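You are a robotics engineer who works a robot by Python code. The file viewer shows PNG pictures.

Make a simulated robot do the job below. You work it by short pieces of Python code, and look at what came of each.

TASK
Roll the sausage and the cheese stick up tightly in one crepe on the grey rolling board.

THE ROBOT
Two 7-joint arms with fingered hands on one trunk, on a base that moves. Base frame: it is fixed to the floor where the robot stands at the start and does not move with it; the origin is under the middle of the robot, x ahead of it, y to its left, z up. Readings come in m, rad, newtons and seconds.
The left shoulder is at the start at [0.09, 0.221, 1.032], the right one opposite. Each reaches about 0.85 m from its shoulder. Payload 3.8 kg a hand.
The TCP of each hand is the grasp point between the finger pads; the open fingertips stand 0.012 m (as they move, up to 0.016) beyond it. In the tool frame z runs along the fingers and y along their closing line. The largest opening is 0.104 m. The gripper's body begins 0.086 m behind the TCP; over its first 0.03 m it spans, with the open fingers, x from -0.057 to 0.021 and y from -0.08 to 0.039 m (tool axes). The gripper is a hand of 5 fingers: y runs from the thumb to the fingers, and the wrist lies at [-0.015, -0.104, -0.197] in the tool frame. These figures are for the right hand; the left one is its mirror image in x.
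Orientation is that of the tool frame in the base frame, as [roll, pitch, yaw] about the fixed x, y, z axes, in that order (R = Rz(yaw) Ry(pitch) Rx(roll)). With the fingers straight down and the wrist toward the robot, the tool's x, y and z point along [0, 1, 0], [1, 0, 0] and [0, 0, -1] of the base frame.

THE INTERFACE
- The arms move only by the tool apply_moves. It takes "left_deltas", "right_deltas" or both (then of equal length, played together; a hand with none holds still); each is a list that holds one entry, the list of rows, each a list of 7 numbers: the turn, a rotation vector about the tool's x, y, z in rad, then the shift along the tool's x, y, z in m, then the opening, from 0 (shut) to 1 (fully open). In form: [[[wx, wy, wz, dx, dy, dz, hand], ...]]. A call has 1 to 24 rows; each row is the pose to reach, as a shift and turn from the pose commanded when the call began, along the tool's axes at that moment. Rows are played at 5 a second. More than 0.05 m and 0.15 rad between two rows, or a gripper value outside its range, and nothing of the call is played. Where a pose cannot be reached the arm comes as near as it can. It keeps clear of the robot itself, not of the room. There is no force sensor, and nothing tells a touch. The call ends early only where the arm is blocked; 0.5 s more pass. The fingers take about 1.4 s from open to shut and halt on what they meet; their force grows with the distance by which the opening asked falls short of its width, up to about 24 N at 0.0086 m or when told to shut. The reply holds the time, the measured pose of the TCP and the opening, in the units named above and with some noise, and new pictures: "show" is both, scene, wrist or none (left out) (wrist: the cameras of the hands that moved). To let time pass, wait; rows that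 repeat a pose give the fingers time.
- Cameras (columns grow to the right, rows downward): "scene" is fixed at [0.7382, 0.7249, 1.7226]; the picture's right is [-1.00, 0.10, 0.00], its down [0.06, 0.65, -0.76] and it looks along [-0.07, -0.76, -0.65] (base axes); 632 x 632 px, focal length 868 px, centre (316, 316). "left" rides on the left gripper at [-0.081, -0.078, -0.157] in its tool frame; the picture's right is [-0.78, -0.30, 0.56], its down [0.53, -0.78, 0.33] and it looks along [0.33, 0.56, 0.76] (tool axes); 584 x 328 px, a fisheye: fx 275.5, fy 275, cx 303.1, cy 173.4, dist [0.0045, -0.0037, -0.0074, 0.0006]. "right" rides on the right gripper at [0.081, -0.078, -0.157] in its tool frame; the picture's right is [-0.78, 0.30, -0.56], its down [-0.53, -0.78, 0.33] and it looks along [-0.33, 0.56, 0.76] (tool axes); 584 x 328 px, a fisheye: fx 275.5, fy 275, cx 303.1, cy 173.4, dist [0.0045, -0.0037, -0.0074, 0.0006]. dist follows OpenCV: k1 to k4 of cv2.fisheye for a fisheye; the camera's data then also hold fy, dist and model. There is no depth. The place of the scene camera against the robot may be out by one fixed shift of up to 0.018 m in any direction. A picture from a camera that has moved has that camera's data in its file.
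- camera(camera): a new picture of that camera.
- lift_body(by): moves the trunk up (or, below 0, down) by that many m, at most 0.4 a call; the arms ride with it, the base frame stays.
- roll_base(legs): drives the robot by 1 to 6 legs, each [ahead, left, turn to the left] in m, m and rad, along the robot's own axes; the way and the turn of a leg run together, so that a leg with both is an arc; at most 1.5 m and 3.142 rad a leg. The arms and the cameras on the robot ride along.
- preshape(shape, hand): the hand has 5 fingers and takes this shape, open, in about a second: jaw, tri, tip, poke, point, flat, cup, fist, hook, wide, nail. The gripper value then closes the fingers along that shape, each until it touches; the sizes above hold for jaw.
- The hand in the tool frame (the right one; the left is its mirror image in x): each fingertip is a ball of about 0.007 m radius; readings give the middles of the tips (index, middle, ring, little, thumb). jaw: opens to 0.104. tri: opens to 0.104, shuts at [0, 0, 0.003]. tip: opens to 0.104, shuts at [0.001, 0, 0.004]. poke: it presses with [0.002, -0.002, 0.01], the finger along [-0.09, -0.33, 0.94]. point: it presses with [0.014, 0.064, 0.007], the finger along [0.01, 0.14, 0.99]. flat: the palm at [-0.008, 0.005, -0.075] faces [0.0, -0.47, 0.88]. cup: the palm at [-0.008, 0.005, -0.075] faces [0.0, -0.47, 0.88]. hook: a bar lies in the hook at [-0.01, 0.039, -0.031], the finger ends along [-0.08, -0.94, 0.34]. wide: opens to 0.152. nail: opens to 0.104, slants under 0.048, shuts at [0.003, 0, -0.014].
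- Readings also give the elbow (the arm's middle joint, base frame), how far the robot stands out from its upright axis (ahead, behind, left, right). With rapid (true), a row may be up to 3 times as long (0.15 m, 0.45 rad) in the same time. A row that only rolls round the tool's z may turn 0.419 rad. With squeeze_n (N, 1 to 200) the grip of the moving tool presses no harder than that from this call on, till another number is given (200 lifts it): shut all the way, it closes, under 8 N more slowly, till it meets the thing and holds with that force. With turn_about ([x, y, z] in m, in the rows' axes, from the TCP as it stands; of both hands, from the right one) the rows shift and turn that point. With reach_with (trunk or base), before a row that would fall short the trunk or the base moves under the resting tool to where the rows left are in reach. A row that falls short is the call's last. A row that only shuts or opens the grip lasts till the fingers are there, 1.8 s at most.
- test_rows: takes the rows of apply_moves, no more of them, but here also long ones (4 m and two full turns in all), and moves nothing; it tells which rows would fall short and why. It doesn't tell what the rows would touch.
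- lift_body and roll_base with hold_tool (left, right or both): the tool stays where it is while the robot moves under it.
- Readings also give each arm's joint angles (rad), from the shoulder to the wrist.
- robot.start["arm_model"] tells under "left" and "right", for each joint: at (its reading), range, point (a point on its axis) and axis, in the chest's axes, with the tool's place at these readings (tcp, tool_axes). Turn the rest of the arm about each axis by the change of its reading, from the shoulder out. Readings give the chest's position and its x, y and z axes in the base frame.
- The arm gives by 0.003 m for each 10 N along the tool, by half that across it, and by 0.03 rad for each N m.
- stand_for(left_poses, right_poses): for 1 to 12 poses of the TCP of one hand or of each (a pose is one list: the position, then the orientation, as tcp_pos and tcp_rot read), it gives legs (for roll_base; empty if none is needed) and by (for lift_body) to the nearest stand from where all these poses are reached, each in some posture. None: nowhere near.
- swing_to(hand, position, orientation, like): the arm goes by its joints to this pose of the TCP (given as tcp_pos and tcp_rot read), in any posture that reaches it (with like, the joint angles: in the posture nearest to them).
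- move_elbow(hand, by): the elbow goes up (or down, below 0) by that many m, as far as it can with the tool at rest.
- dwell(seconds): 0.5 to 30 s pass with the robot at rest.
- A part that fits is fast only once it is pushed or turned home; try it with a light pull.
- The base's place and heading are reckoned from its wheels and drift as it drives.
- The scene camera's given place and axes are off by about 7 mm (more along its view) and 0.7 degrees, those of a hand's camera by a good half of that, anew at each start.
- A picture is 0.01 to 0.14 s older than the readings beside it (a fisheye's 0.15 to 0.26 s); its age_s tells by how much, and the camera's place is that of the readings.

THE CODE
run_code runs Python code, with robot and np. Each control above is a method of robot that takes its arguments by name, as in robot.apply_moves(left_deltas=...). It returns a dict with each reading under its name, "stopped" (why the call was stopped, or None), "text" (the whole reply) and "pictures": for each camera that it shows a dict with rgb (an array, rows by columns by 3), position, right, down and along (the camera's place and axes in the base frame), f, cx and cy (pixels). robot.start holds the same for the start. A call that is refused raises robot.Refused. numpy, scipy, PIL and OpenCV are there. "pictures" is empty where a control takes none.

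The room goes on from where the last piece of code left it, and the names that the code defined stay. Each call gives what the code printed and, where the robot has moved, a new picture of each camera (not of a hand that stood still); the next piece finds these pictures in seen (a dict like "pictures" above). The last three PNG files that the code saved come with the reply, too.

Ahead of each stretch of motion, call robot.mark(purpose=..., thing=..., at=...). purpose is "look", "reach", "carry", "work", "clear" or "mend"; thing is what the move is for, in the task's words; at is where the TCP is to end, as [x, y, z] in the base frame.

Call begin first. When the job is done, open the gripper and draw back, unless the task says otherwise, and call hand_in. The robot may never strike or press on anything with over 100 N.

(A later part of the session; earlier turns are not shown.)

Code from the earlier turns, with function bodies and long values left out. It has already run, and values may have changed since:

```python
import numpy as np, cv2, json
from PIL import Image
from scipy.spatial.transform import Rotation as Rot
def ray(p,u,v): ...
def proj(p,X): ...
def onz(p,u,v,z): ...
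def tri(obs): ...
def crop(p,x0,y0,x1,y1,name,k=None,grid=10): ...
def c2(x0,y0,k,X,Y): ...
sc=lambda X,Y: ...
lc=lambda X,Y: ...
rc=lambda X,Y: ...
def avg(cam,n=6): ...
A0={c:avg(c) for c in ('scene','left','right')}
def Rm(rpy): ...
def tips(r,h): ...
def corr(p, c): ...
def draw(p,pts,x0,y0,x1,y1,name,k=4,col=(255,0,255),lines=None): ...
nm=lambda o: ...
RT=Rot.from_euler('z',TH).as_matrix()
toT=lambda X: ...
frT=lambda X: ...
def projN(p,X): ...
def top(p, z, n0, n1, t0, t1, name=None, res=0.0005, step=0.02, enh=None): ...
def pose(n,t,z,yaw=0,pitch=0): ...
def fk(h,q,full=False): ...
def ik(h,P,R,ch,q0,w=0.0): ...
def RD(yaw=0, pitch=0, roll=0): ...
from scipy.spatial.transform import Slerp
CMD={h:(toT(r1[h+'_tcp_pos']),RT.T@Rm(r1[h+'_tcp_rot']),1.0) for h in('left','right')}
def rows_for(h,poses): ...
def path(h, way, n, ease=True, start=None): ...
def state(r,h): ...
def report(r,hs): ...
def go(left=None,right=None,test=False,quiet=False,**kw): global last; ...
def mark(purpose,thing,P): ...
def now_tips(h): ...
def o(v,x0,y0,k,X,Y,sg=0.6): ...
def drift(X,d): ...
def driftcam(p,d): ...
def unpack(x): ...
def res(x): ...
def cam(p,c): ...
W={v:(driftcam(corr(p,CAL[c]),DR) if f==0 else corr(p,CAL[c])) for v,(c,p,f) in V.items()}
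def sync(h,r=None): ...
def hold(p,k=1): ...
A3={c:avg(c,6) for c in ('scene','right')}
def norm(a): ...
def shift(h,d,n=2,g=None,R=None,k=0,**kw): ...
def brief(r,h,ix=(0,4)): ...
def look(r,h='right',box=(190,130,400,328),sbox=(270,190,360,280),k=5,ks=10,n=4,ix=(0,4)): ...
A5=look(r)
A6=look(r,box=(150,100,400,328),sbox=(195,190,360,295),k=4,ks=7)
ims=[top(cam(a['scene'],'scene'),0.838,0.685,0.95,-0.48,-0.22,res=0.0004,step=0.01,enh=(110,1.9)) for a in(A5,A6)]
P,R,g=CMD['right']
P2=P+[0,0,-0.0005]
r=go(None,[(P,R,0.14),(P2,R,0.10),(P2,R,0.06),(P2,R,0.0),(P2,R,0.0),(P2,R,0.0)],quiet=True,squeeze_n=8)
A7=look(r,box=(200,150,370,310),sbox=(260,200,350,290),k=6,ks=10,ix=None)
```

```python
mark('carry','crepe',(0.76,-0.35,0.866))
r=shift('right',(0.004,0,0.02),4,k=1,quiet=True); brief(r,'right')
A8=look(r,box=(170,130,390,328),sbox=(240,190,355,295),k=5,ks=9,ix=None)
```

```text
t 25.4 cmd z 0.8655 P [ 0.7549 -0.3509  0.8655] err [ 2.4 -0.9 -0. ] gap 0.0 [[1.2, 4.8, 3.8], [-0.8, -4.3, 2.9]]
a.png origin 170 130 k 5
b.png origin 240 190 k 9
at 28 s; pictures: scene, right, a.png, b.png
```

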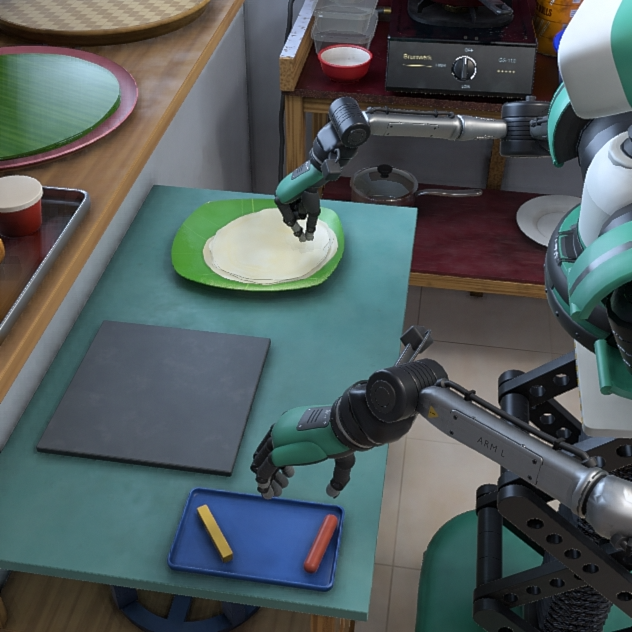

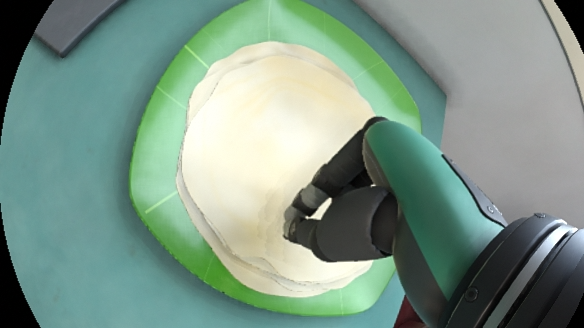

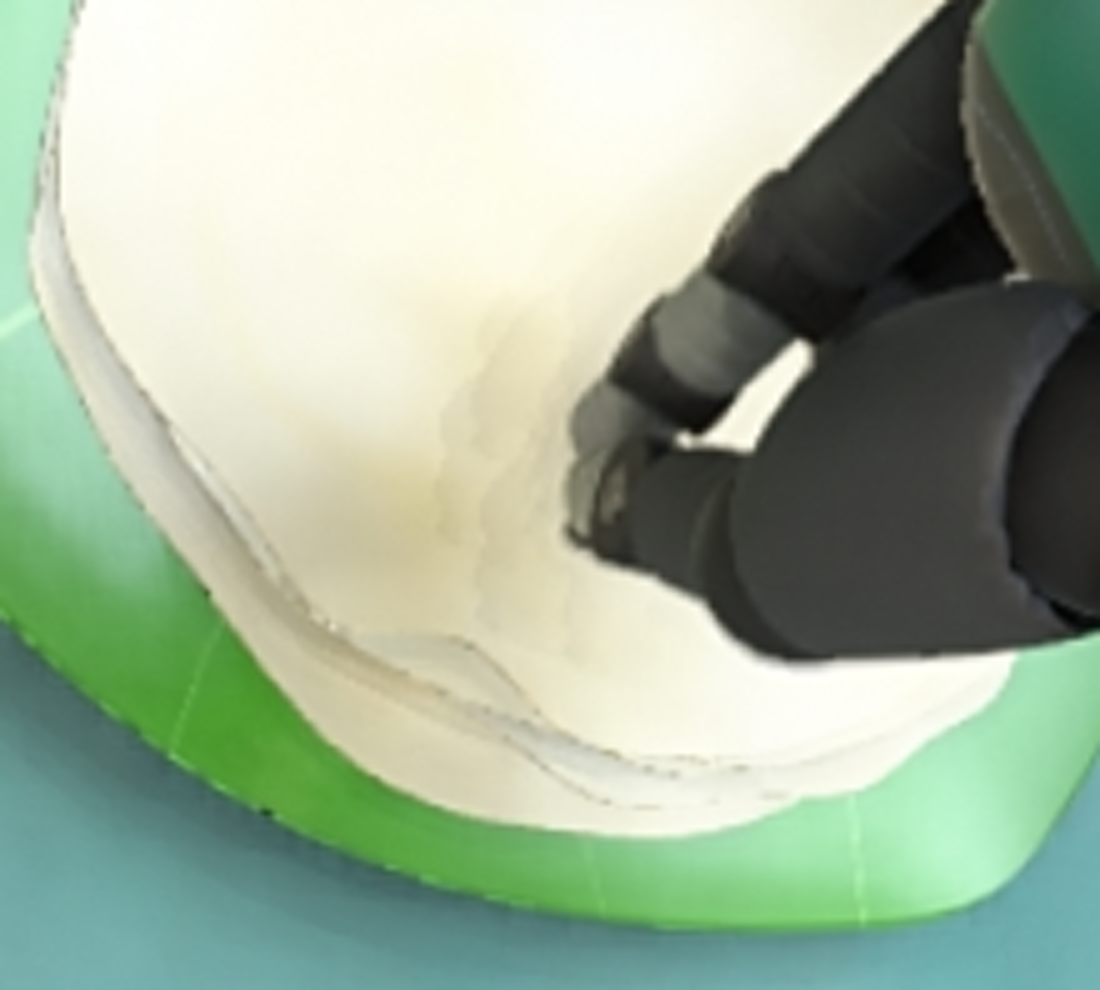

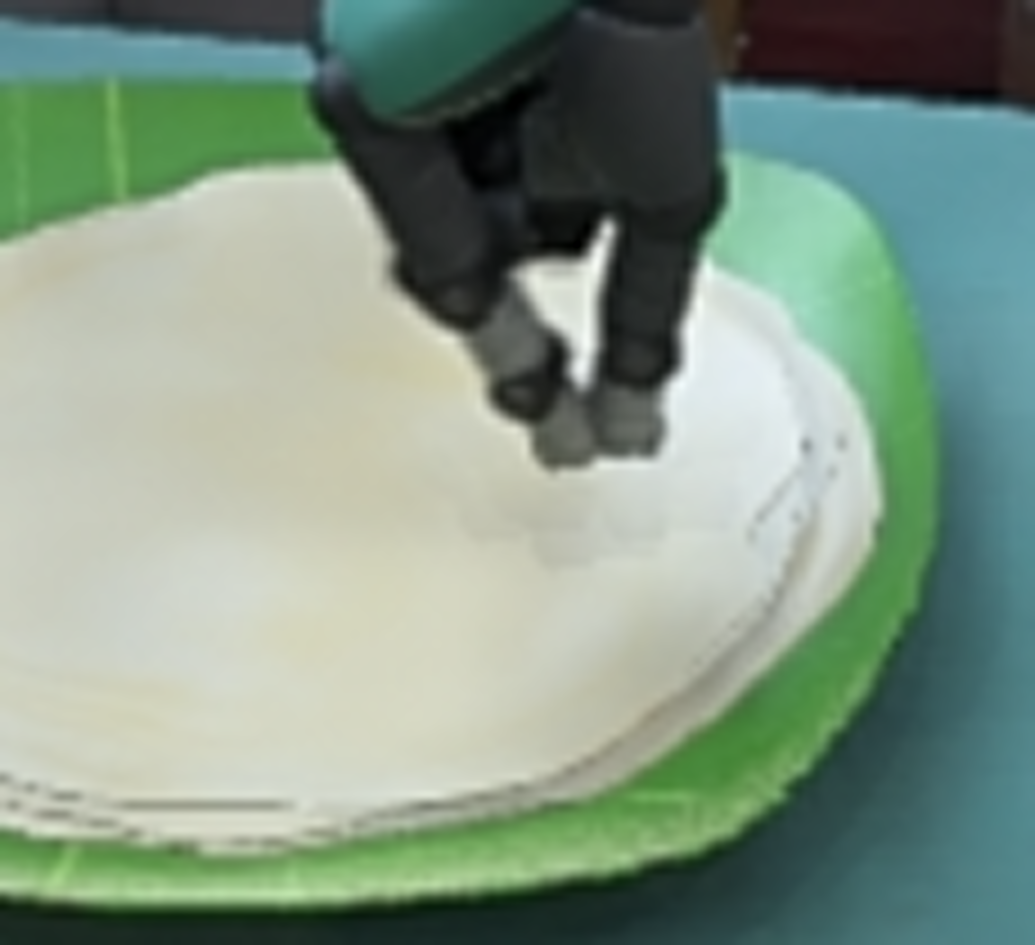

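```python
r8=r
ims=[top(cam(a['right'],'right'),0.841,0.685,0.85,-0.43,-0.23,res=0.00032,step=0.02,enh=(130,2.2)) for a in(A3,A6,A7,A8)]
Image.fromarray(np.vstack([np.hstack(ims[:2]),np.hstack(ims[2:])])).save('a.png')
A8['scene']=avg('scene',16)
ims=[top(cam(a['scene'],'scene'),0.838,0.685,0.95,-0.48,-0.22,res=0.0004,step=0.02,enh=(150,3.0)) for a in(A0,A8)]
Image.fromarray(np.hstack(ims)).save('b.png')
```

```text
at 28 s; pictures: a.png, b.png
```

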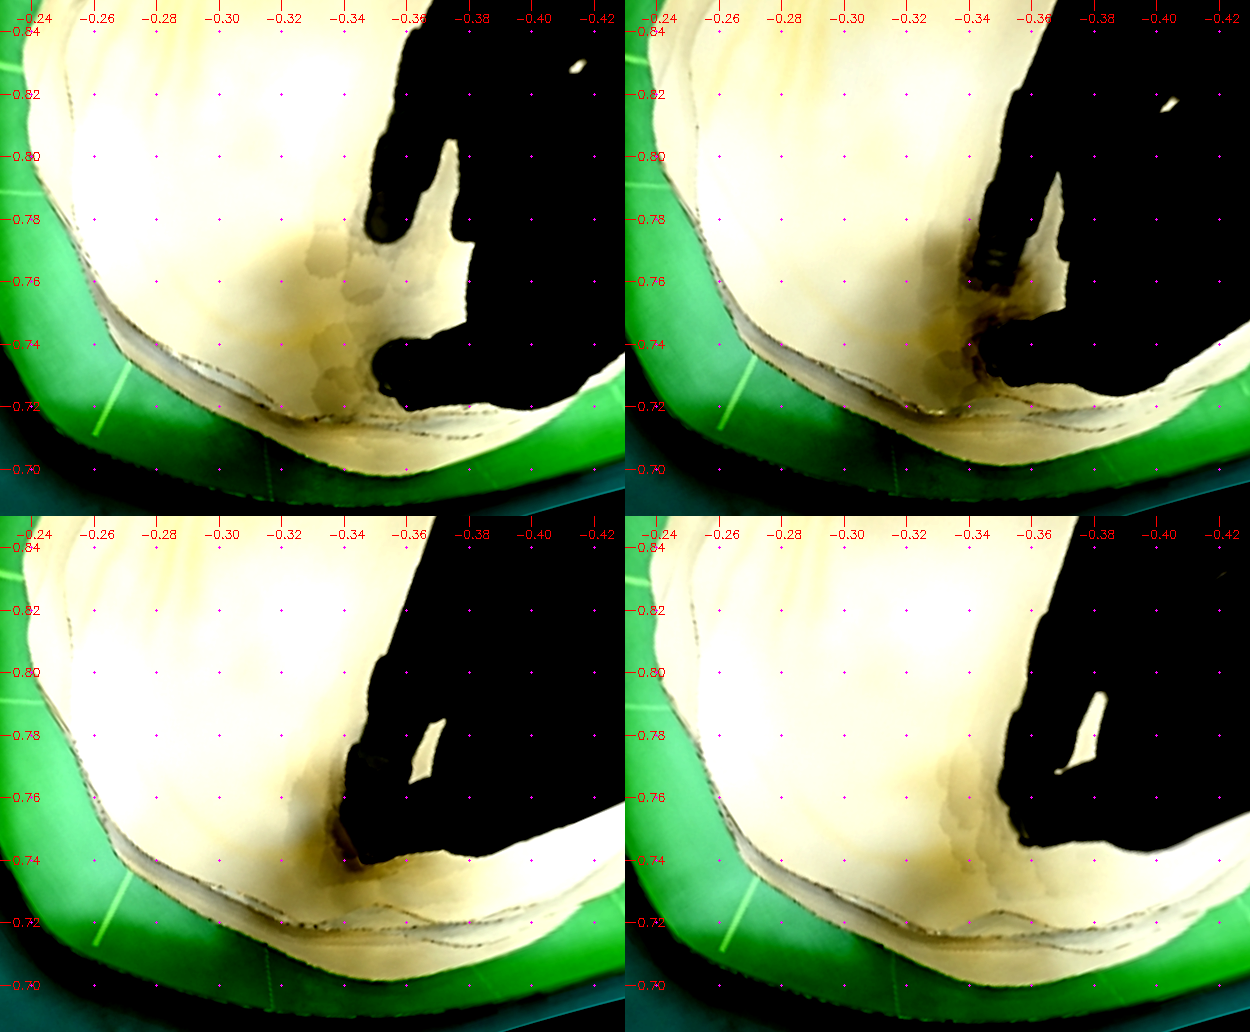

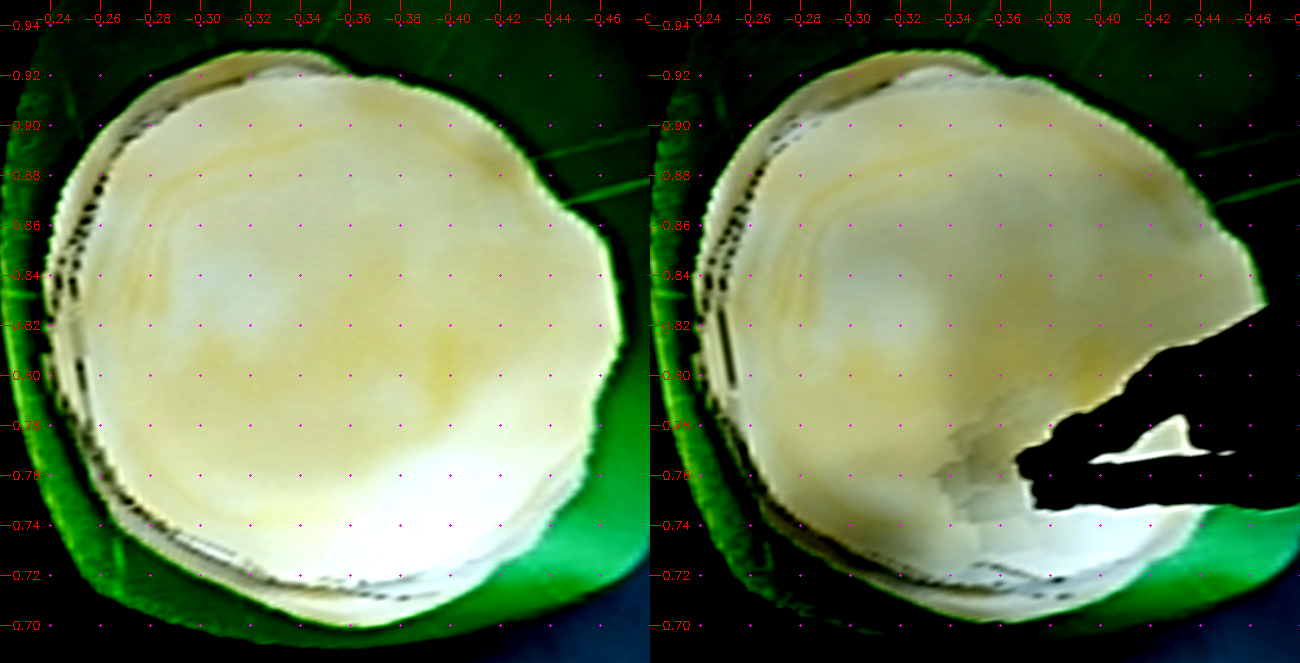

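```python
W['R8']=cam(A8['right'],'right')
def T3(*obs):
    X,e=tri([(W[v],)+c2(x0,y0,k,X_,Y_) for v,x0,y0,k,X_,Y_ in obs]); return toT(X),e
print('s6 rim',T3(('R3',190,130,5,92,760),('R2',135,20,4,276,960),('R1',90,15,6,160,716),('R8',170,130,5,172,757)))
print('s6 in',T3(('R3',190,130,5,140,622),('R2',135,20,4,306,885),('R1',90,15,6,195,680),('R8',170,130,5,221,625)))
print('s8 rim',T3(('R3',190,130,5,795,925),('R2',135,20,4,760,1105),('R1',90,15,6,566,920),('R8',170,130,5,862,925)))
# silhouettes of the plate's near rim in each view -> height at which they agree
def rimline(p,z,ts):
    out=[]
    for t in ts:
        ns=np.arange(0.675,0.712,0.0002); X=np.stack([ns,np.full_like(ns,t),np.full_like(ns,z)],-1)@RT.T
        u,v=projN(p,X); c=cv2.remap(p['rgb'].astype(np.float32),u[None].astype(np.float32),v[None].astype(np.float32),cv2.INTER_LINEAR)[0]
        g=(c[:,1]-c[:,2])/(c[:,1]+1); lo=np.median(g[:15]); i=np.argmax(np.convolve(np.gradient(g),np.ones(7),'same')[:110]); out.append(ns[i])
    return np.array(out)
ts=np.arange(-0.37,-0.32,0.005)
for z in(0.842,0.844,0.846):
    print(z,{v:round(float(np.median(rimline(W[v],z,ts))),4) for v in('R0','R1','R2','R3','R4','R8','L1','S')})
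```

```text
s6 rim (array([ 0.6907, -0.3168,  0.8452]), [array([ 1.3, -0.4]), array([0.7, 0.3]), array([-1.1,  0.3]), array([ 0.2, -0.9])])
s6 in (array([ 0.7095, -0.3164,  0.8362]), [array([0.5, 0.8]), array([-0.3, -0.4]), array([ 0.1, -0. ]), array([-0.4, -0.2])])
s8 rim (array([ 0.708 , -0.4372,  0.8438]), [array([0.6, 0.2]), array([-0.4, -0.1]), array([-0.3,  0.3]), array([ 0.5, -0.6])])
0.842 {'R0': 0.6884, 'R1': 0.6885, 'R2': 0.6882, 'R3': 0.6879, 'R4': 0.6879, 'R8': 0.6877, 'L1': 0.6871, 'S': 0.6877}
0.844 {'R0': 0.6869, 'R1': 0.6877, 'R2': 0.6879, 'R3': 0.688, 'R4': 0.6881, 'R8': 0.688, 'L1': 0.687, 'S': 0.6873}
0.846 {'R0': 0.6853, 'R1': 0.687, 'R2': 0.6877, 'R3': 0.6882, 'R4': 0.6882, 'R8': 0.6883, 'L1': 0.687, 'S': 0.687}
at 28 s; pictures: none, as the robot has not moved
```

```python
def jawtips(g): return np.array([0.007+0.052*g,0.0044]),np.array([-0.0075-0.052*g,0.0035])
def pp(I,T,t,yaw=0):
    # pose that puts the finger tip centres at I=(n,z) and the thumb's at T=(n,z)
    I=np.array(I,float);T=np.array(T,float); D=np.linalg.norm(I-T); g=float(np.clip((D-0.0145)/0.104,0,1))
    a,b=jawtips(g); pit=np.arctan2((I-T)[1],(I-T)[0])+np.arctan2((a-b)[1],(a-b)[0])
    R=RD(yaw,np.degrees(pit)); P=np.array([I[0],t,I[1]])-R@np.array([0,a[0],a[1]])
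    return (P,R,g)
def wt(r,h='right'): return tips(r,h)@RT
def pitch_of(R): return np.degrees(np.arctan2(R[2,1],-R[2,2]))
def brief(r,h,ix=(0,1,4)):
    P,R=state(r,h); T=np.array(r[h+'_fingertips']); w=wt(r,h)
    print('t',r['t'],'P',P,'err',np.round((P-CMD[h][0])*1000,1),'pitch %.1f'%pitch_of(R),'g %.3f'%CMD[h][2],'gap',r[h+'_finger_gap'],'\n    tool',[list(map(float,np.round(T[i]*1000,1))) for i in ix],'\n    world',[list(map(float,np.round(w[i],4))) for i in ix])
# the arm stands about 2 mm ahead of my commanded pose: take that over
P,R,g=CMD['right']; CMD['right']=(P+[0.0022,0,0],R,g)
mark('mend','crepe',(0.71,-0.34,0.845))
q=robot.preshape(shape='jaw',hand='right'); CMD['right']=CMD['right'][:2]+(1.0,)
tc=-0.34
a1=pp((0.758,0.862),(0.675,0.864),tc); a2=pp((0.744,0.850),(0.675,0.842),tc)
print(a1[0],a1[2],a2[0],a2[2])
def lin(A,B,n):
    sl=Slerp([0,1],Rot.from_matrix(np.array([A[1],B[1]])))
    return [(A[0]+(B[0]-A[0])*u,sl(u).as_matrix(),A[2]+(B[2]-A[2])*u) for u in np.arange(1,n+1)/n]
p=lin(CMD['right'],a1,4)+lin(a1,a2,3)
r=go(None,hold(p,2),quiet=True); brief(r,'right')
A9=look(r,box=(170,100,390,328),sbox=(250,190,370,295),k=4,ks=9,ix=(0,1,4))
```

```text
[ 0.7168 -0.34    0.8669] 0.658885508545685 [ 0.7092 -0.34    0.8499] 0.5284828841081632
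t 31.8 P [ 0.7075 -0.3391  0.8484] err [-1.7  0.9 -1.5] pitch 7.1 g 0.528 gap 0.0545 
    tool [[6.1, 34.4, 4.5], [-11.3, 35.5, 3.9], [-0.7, -35.3, 3.2]] 
    world [[0.7422, -0.3331, 0.8482], [0.7432, -0.3505, 0.8489], [0.6729, -0.3398, 0.8409]]
a.png origin 170 100 k 4
b.png origin 250 190 k 9
at 32 s; pictures: scene, right, a.png, b.png
```

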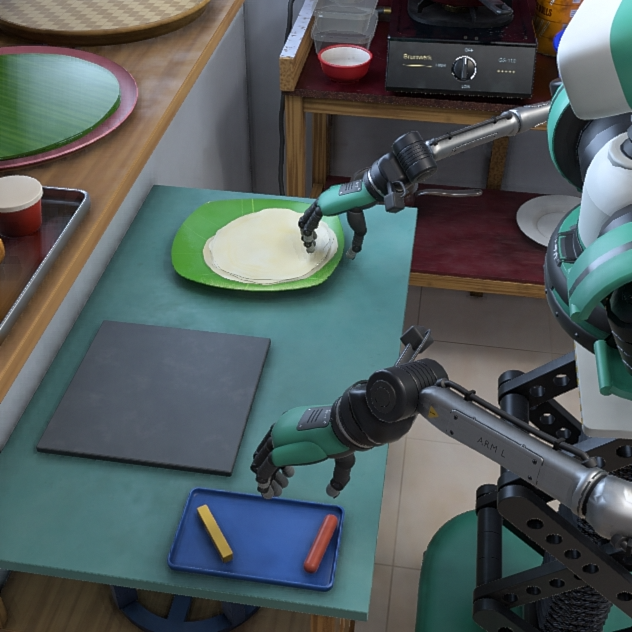

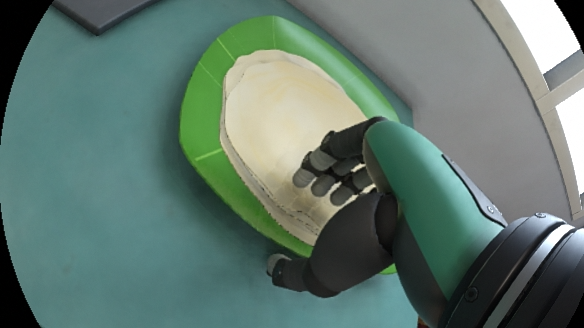

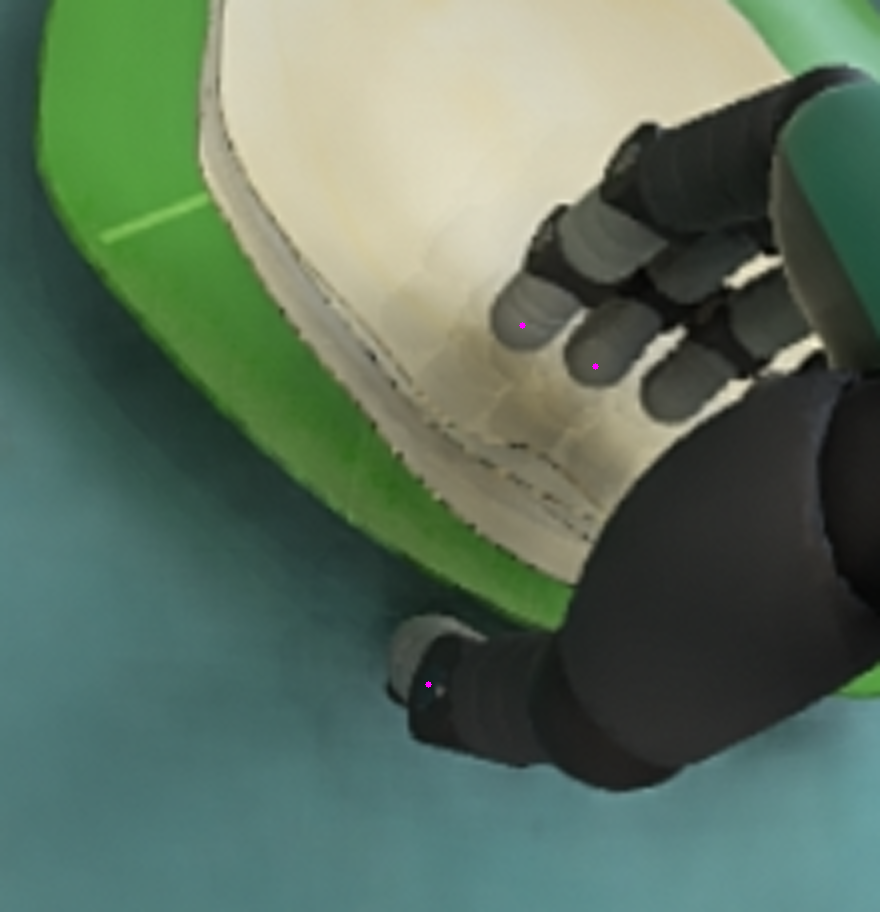

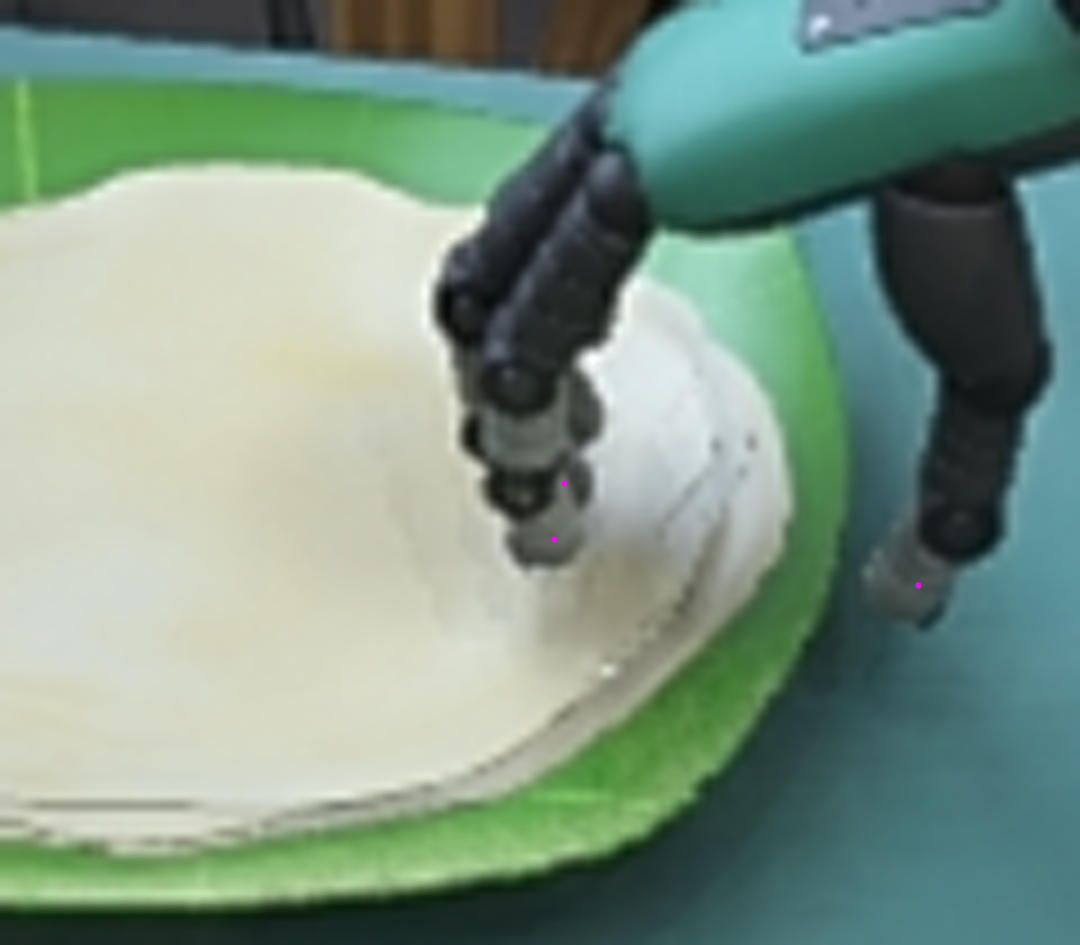

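```python
mark('work','crepe',(0.70,-0.34,0.845))
b0=pp((0.7445,0.8420),(0.675,0.836),tc); b0=(b0[0],b0[1],CMD['right'][2])
r=go(None,lin(CMD['right'],b0,3),quiet=True); brief(r,'right')
p=[pp(I,(0.675,0.836),tc) for I in[(0.740,0.8432),(0.7355,0.8444),(0.731,0.8456)]]
r=go(None,hold(p,1),quiet=True); brief(r,'right')
A10=look(r,box=(170,100,390,328),sbox=(190,190,370,295),k=4,ks=7,ix=(0,1,4))
```

```text
t 32.7 P [ 0.7095 -0.3383  0.8425] err [-0.1  1.7 -0.5] pitch 5.8 g 0.528 gap 0.0545 
    tool [[6.1, 34.4, 4.5], [-11.3, 35.5, 3.9], [-0.7, -35.3, 3.2]] 
    world [[0.7442, -0.3322, 0.8415], [0.7452, -0.3496, 0.8422], [0.6747, -0.339, 0.8358]]
t 34.0 P [ 0.7028 -0.3393  0.843 ] err [ 0.3  0.7 -1.7] pitch 10.6 g 0.407 gap 0.0399 
    tool [[5.7, 26.4, 4.4], [-11.7, 28.8, 4.0], [-0.2, -25.4, 2.6]] 
    world [[0.7296, -0.3336, 0.8436], [0.7319, -0.351, 0.8443], [0.6784, -0.3394, 0.8358]]
a.png origin 170 100 k 4
b.png origin 190 190 k 7
at 34 s; pictures: scene, right, a.png, b.png
```

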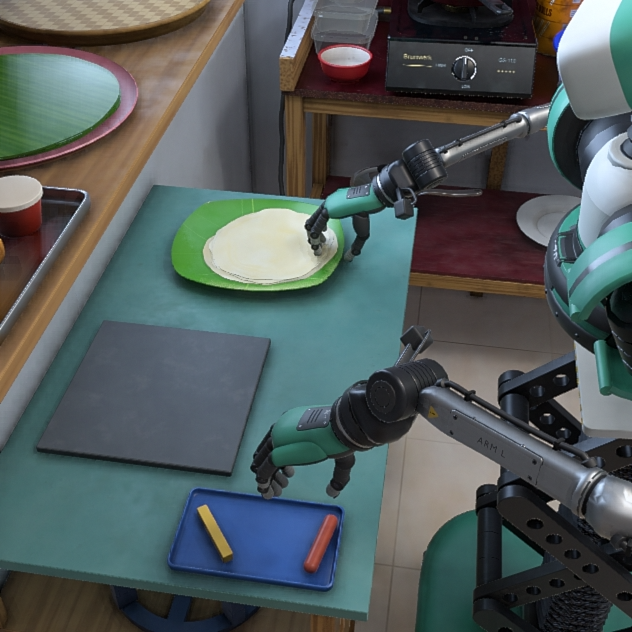

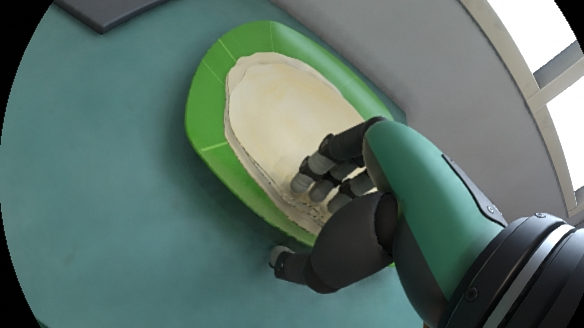

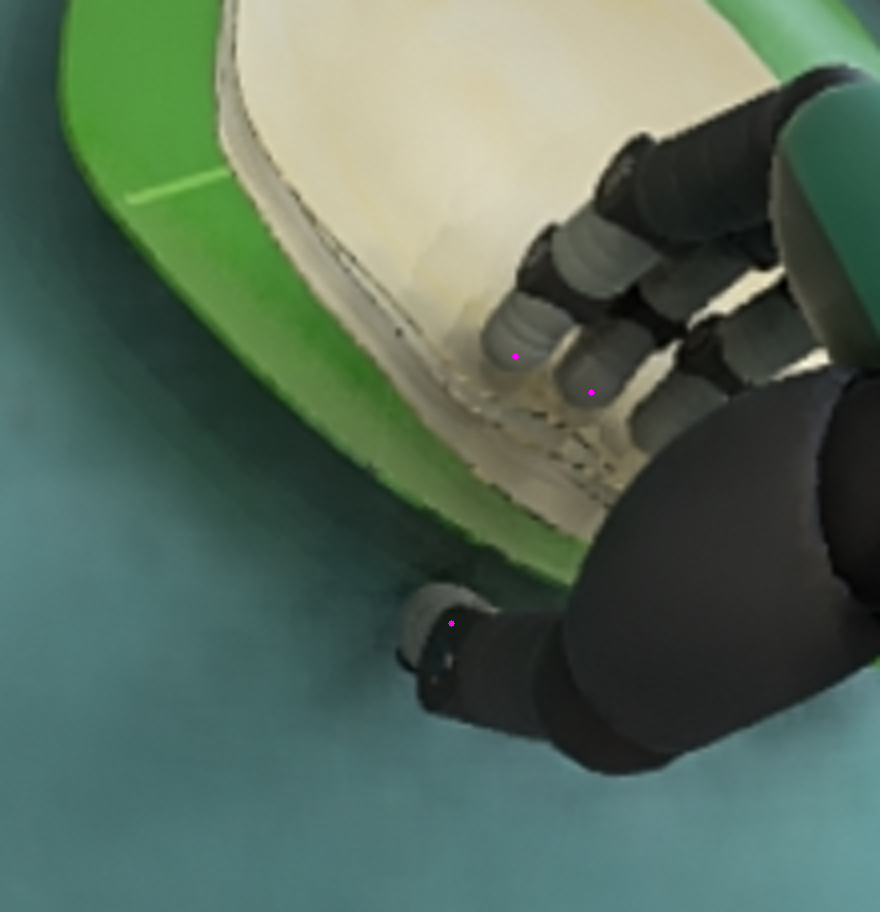

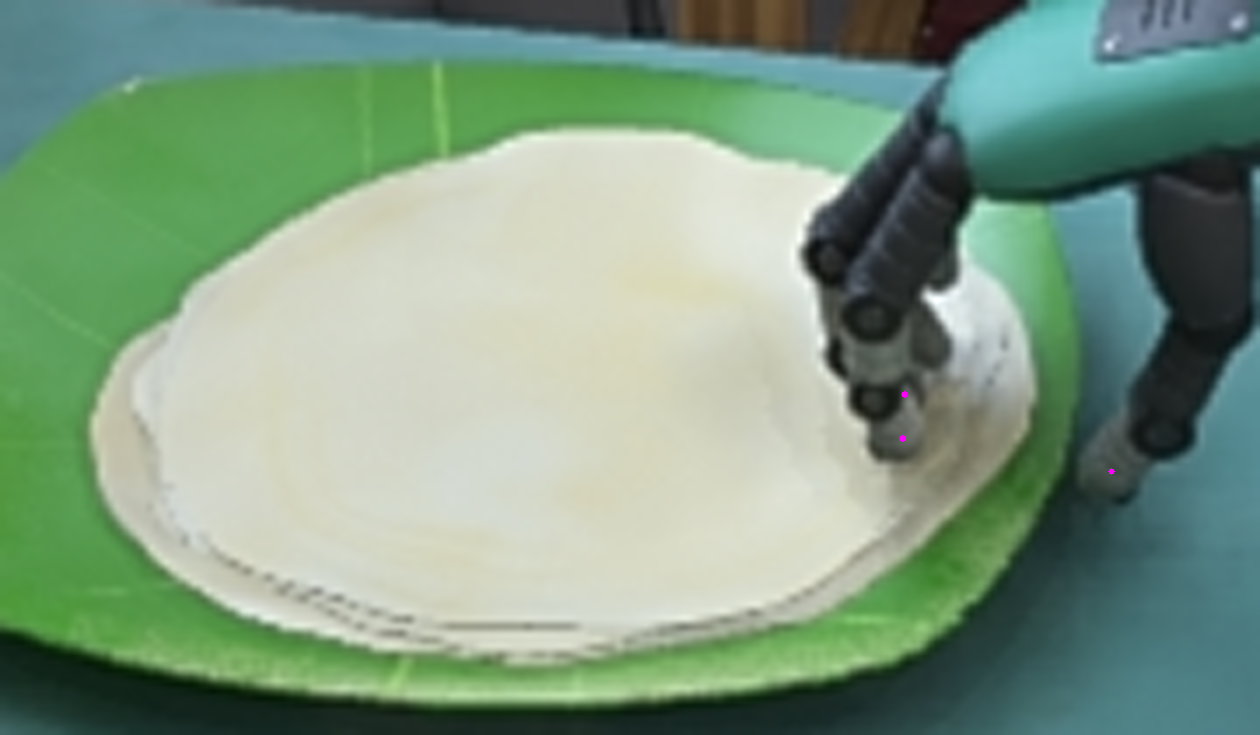

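```python
r10=r
ims=[top(cam(a['right'],'right'),0.842,0.675,0.80,-0.41,-0.26,res=0.00024,step=0.01,enh=(60,1.6)) for a in(A9,A10)]
Image.fromarray(np.hstack(ims)).save('a.png')
ims=[top(cam(a['scene'],'scene'),0.838,0.675,0.95,-0.48,-0.22,res=0.0004,step=0.02,enh=(130,2.4)) for a in(A9,A10)]
Image.fromarray(np.hstack(ims)).save('b.png')
crop(A10['right'],255,155,345,255,'c.png',10)
```

```text
c.png origin 255 155 k 10
at 34 s; pictures: a.png, b.png, c.png
```

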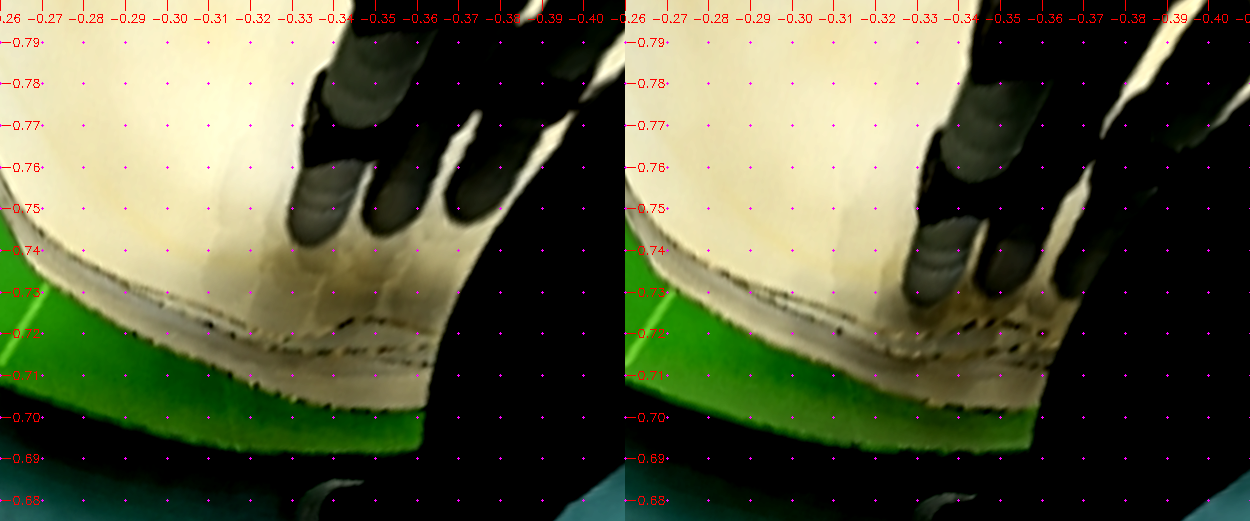

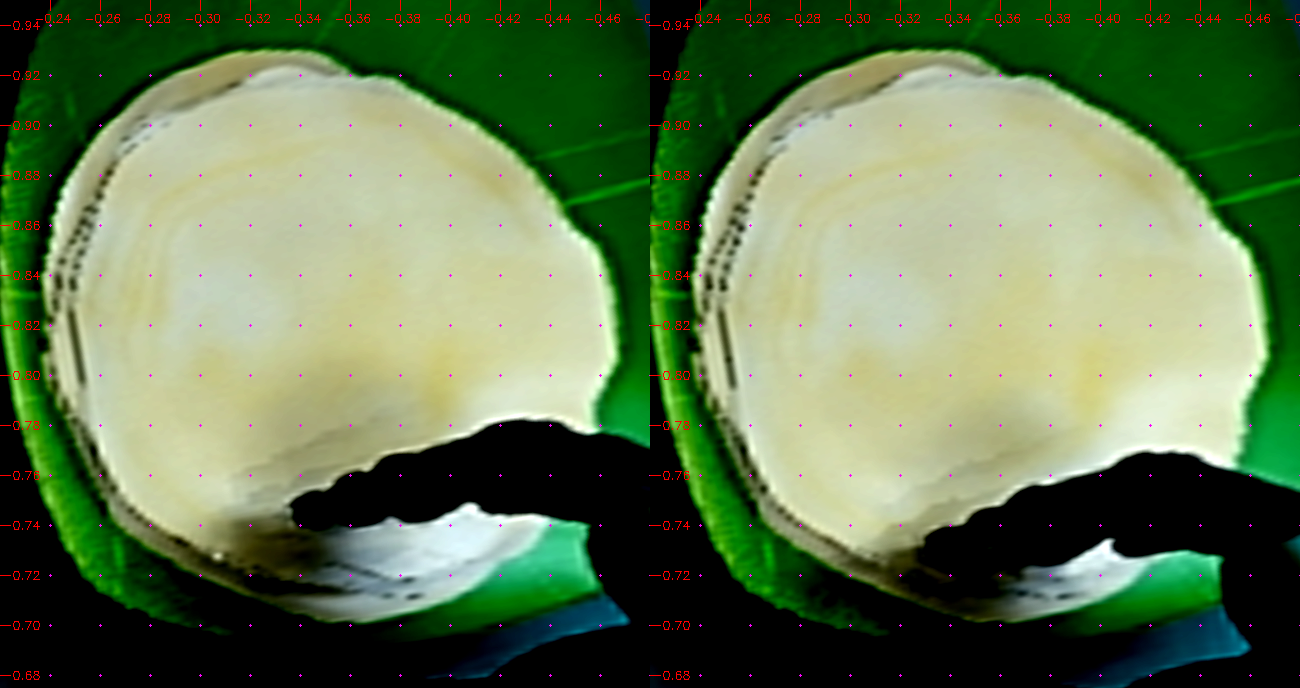

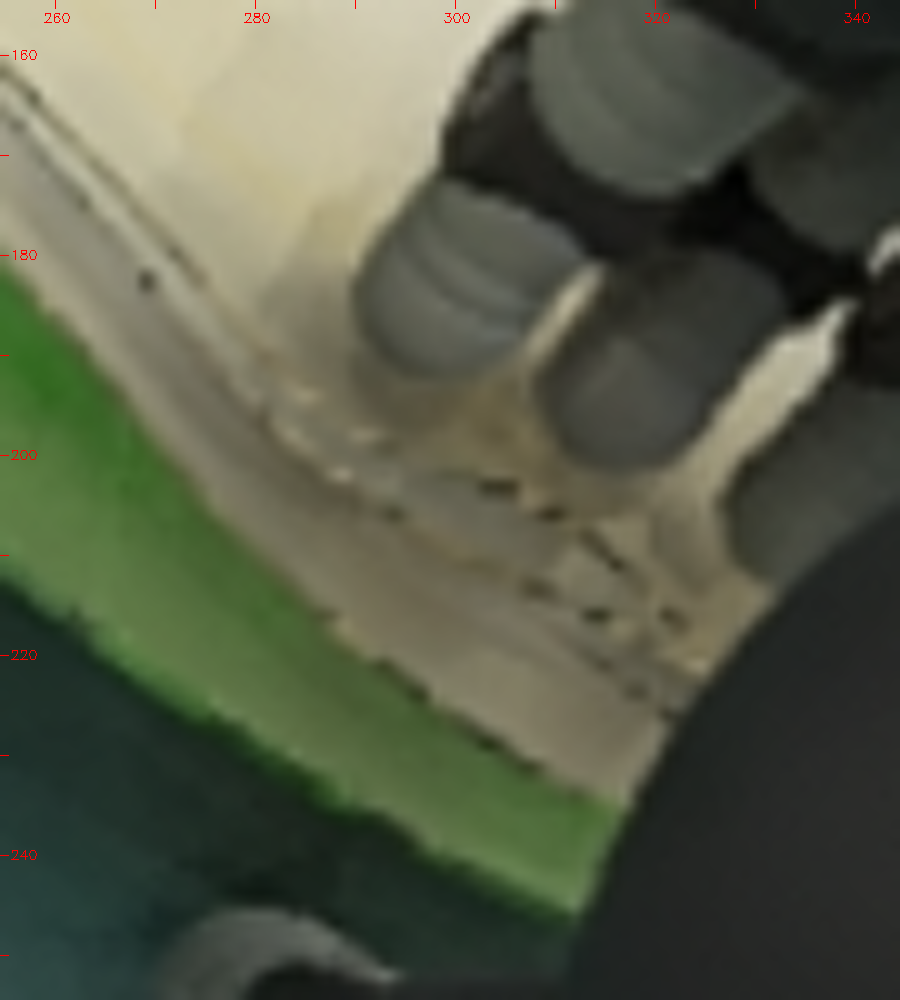

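```python
def ipose(I,pitch,g,t,yaw=0):
    R=RD(yaw,pitch); a,b=jawtips(g); return (np.array([I[0],t,I[1]])-R@np.array([0,a[0],a[1]]),R,g)
g=CMD['right'][2]
mark('mend','crepe',(0.714,-0.34,0.840))
p=[ipose(I,10,g,tc) for I in[(0.735,0.8475),(0.741,0.8455),(0.743,0.842),(0.743,0.8395)]]
r=go(None,hold(p,1),quiet=True); brief(r,'right')
A11=look(r,box=(245,145,355,265),sbox=(280,215,360,275),k=8,ks=12,ix=(0,1,4))
```

```text
t 35.2 P [ 0.7137 -0.3388  0.8411] err [-0.9  1.2  2.2] pitch 10.2 g 0.407 gap 0.0421 
    tool [[6.1, 27.9, 3.2], [-11.2, 27.7, 4.8], [0.3, -29.6, 3.3]] 
    world [[0.7417, -0.3327, 0.8429], [0.7418, -0.35, 0.8413], [0.6851, -0.3385, 0.8326]]
a.png origin 245 145 k 8
b.png origin 280 215 k 12
at 35 s; pictures: scene, right, a.png, b.png
```

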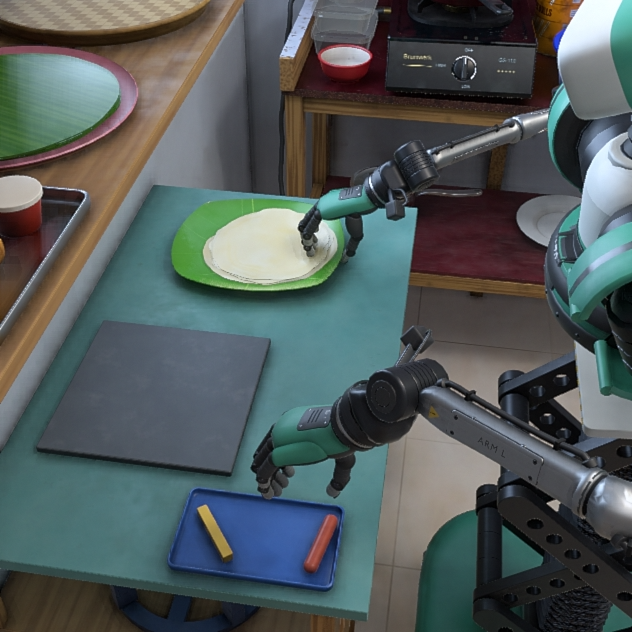

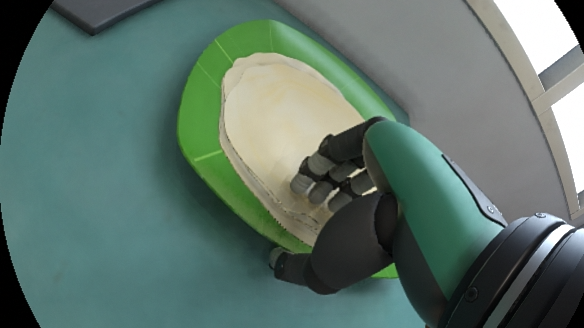

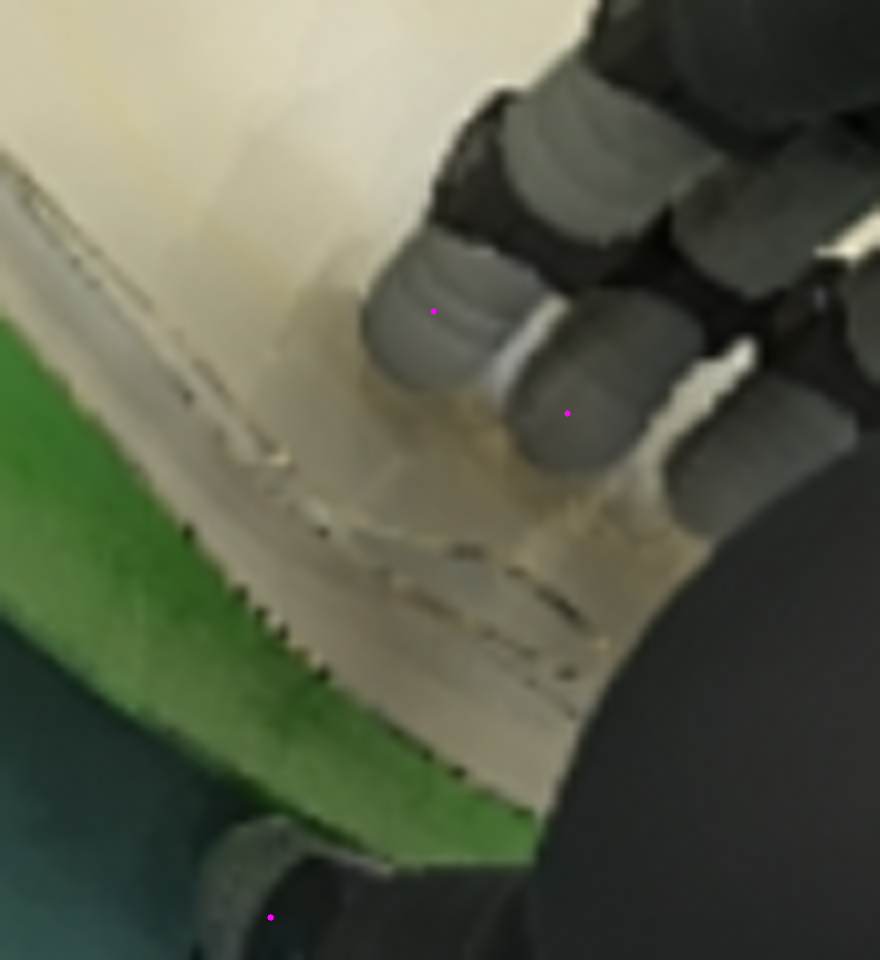

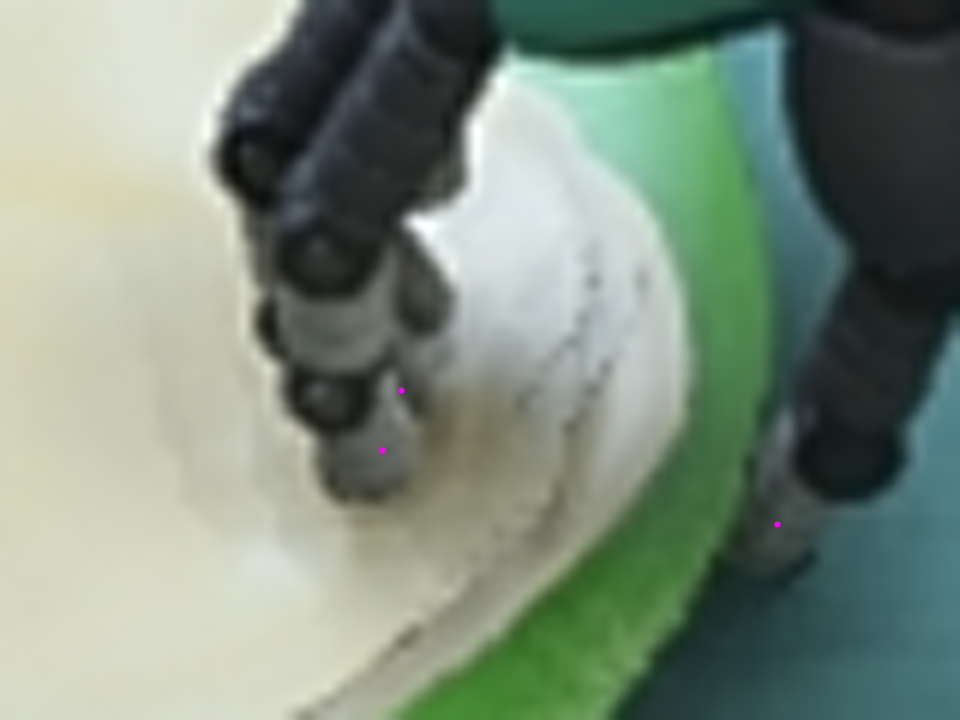

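```python
mark('work','crepe',(0.705,-0.34,0.841))
p=[ipose(I,10,g,tc) for I in[(0.740,0.8403),(0.737,0.8411),(0.734,0.8419)]]
r=go(None,hold(p,1),quiet=True); brief(r,'right')
A12=look(r,box=(245,145,355,265),sbox=(280,215,360,275),k=8,ks=12,ix=(0,1,4))
ims=[top(cam(a['scene'],'scene'),0.838,0.675,0.95,-0.48,-0.22,res=0.0004,step=0.02,enh=(130,2.4)) for a in(A9,A12)]
Image.fromarray(np.hstack(ims)).save('c.png')
```

```text
t 36.5 P [ 0.7067 -0.3396  0.842 ] err [1.2 0.4 0.7] pitch 10.3 g 0.407 gap 0.0432 
    tool [[6.1, 27.7, 3.4], [-10.5, 30.3, 2.6], [0.3, -29.6, 3.3]] 
    world [[0.7346, -0.3335, 0.8436], [0.737, -0.3501, 0.8449], [0.6782, -0.3393, 0.8334]]
a.png origin 245 145 k 8
b.png origin 280 215 k 12
at 36 s; pictures: scene, right, a.png, b.png, c.png
```

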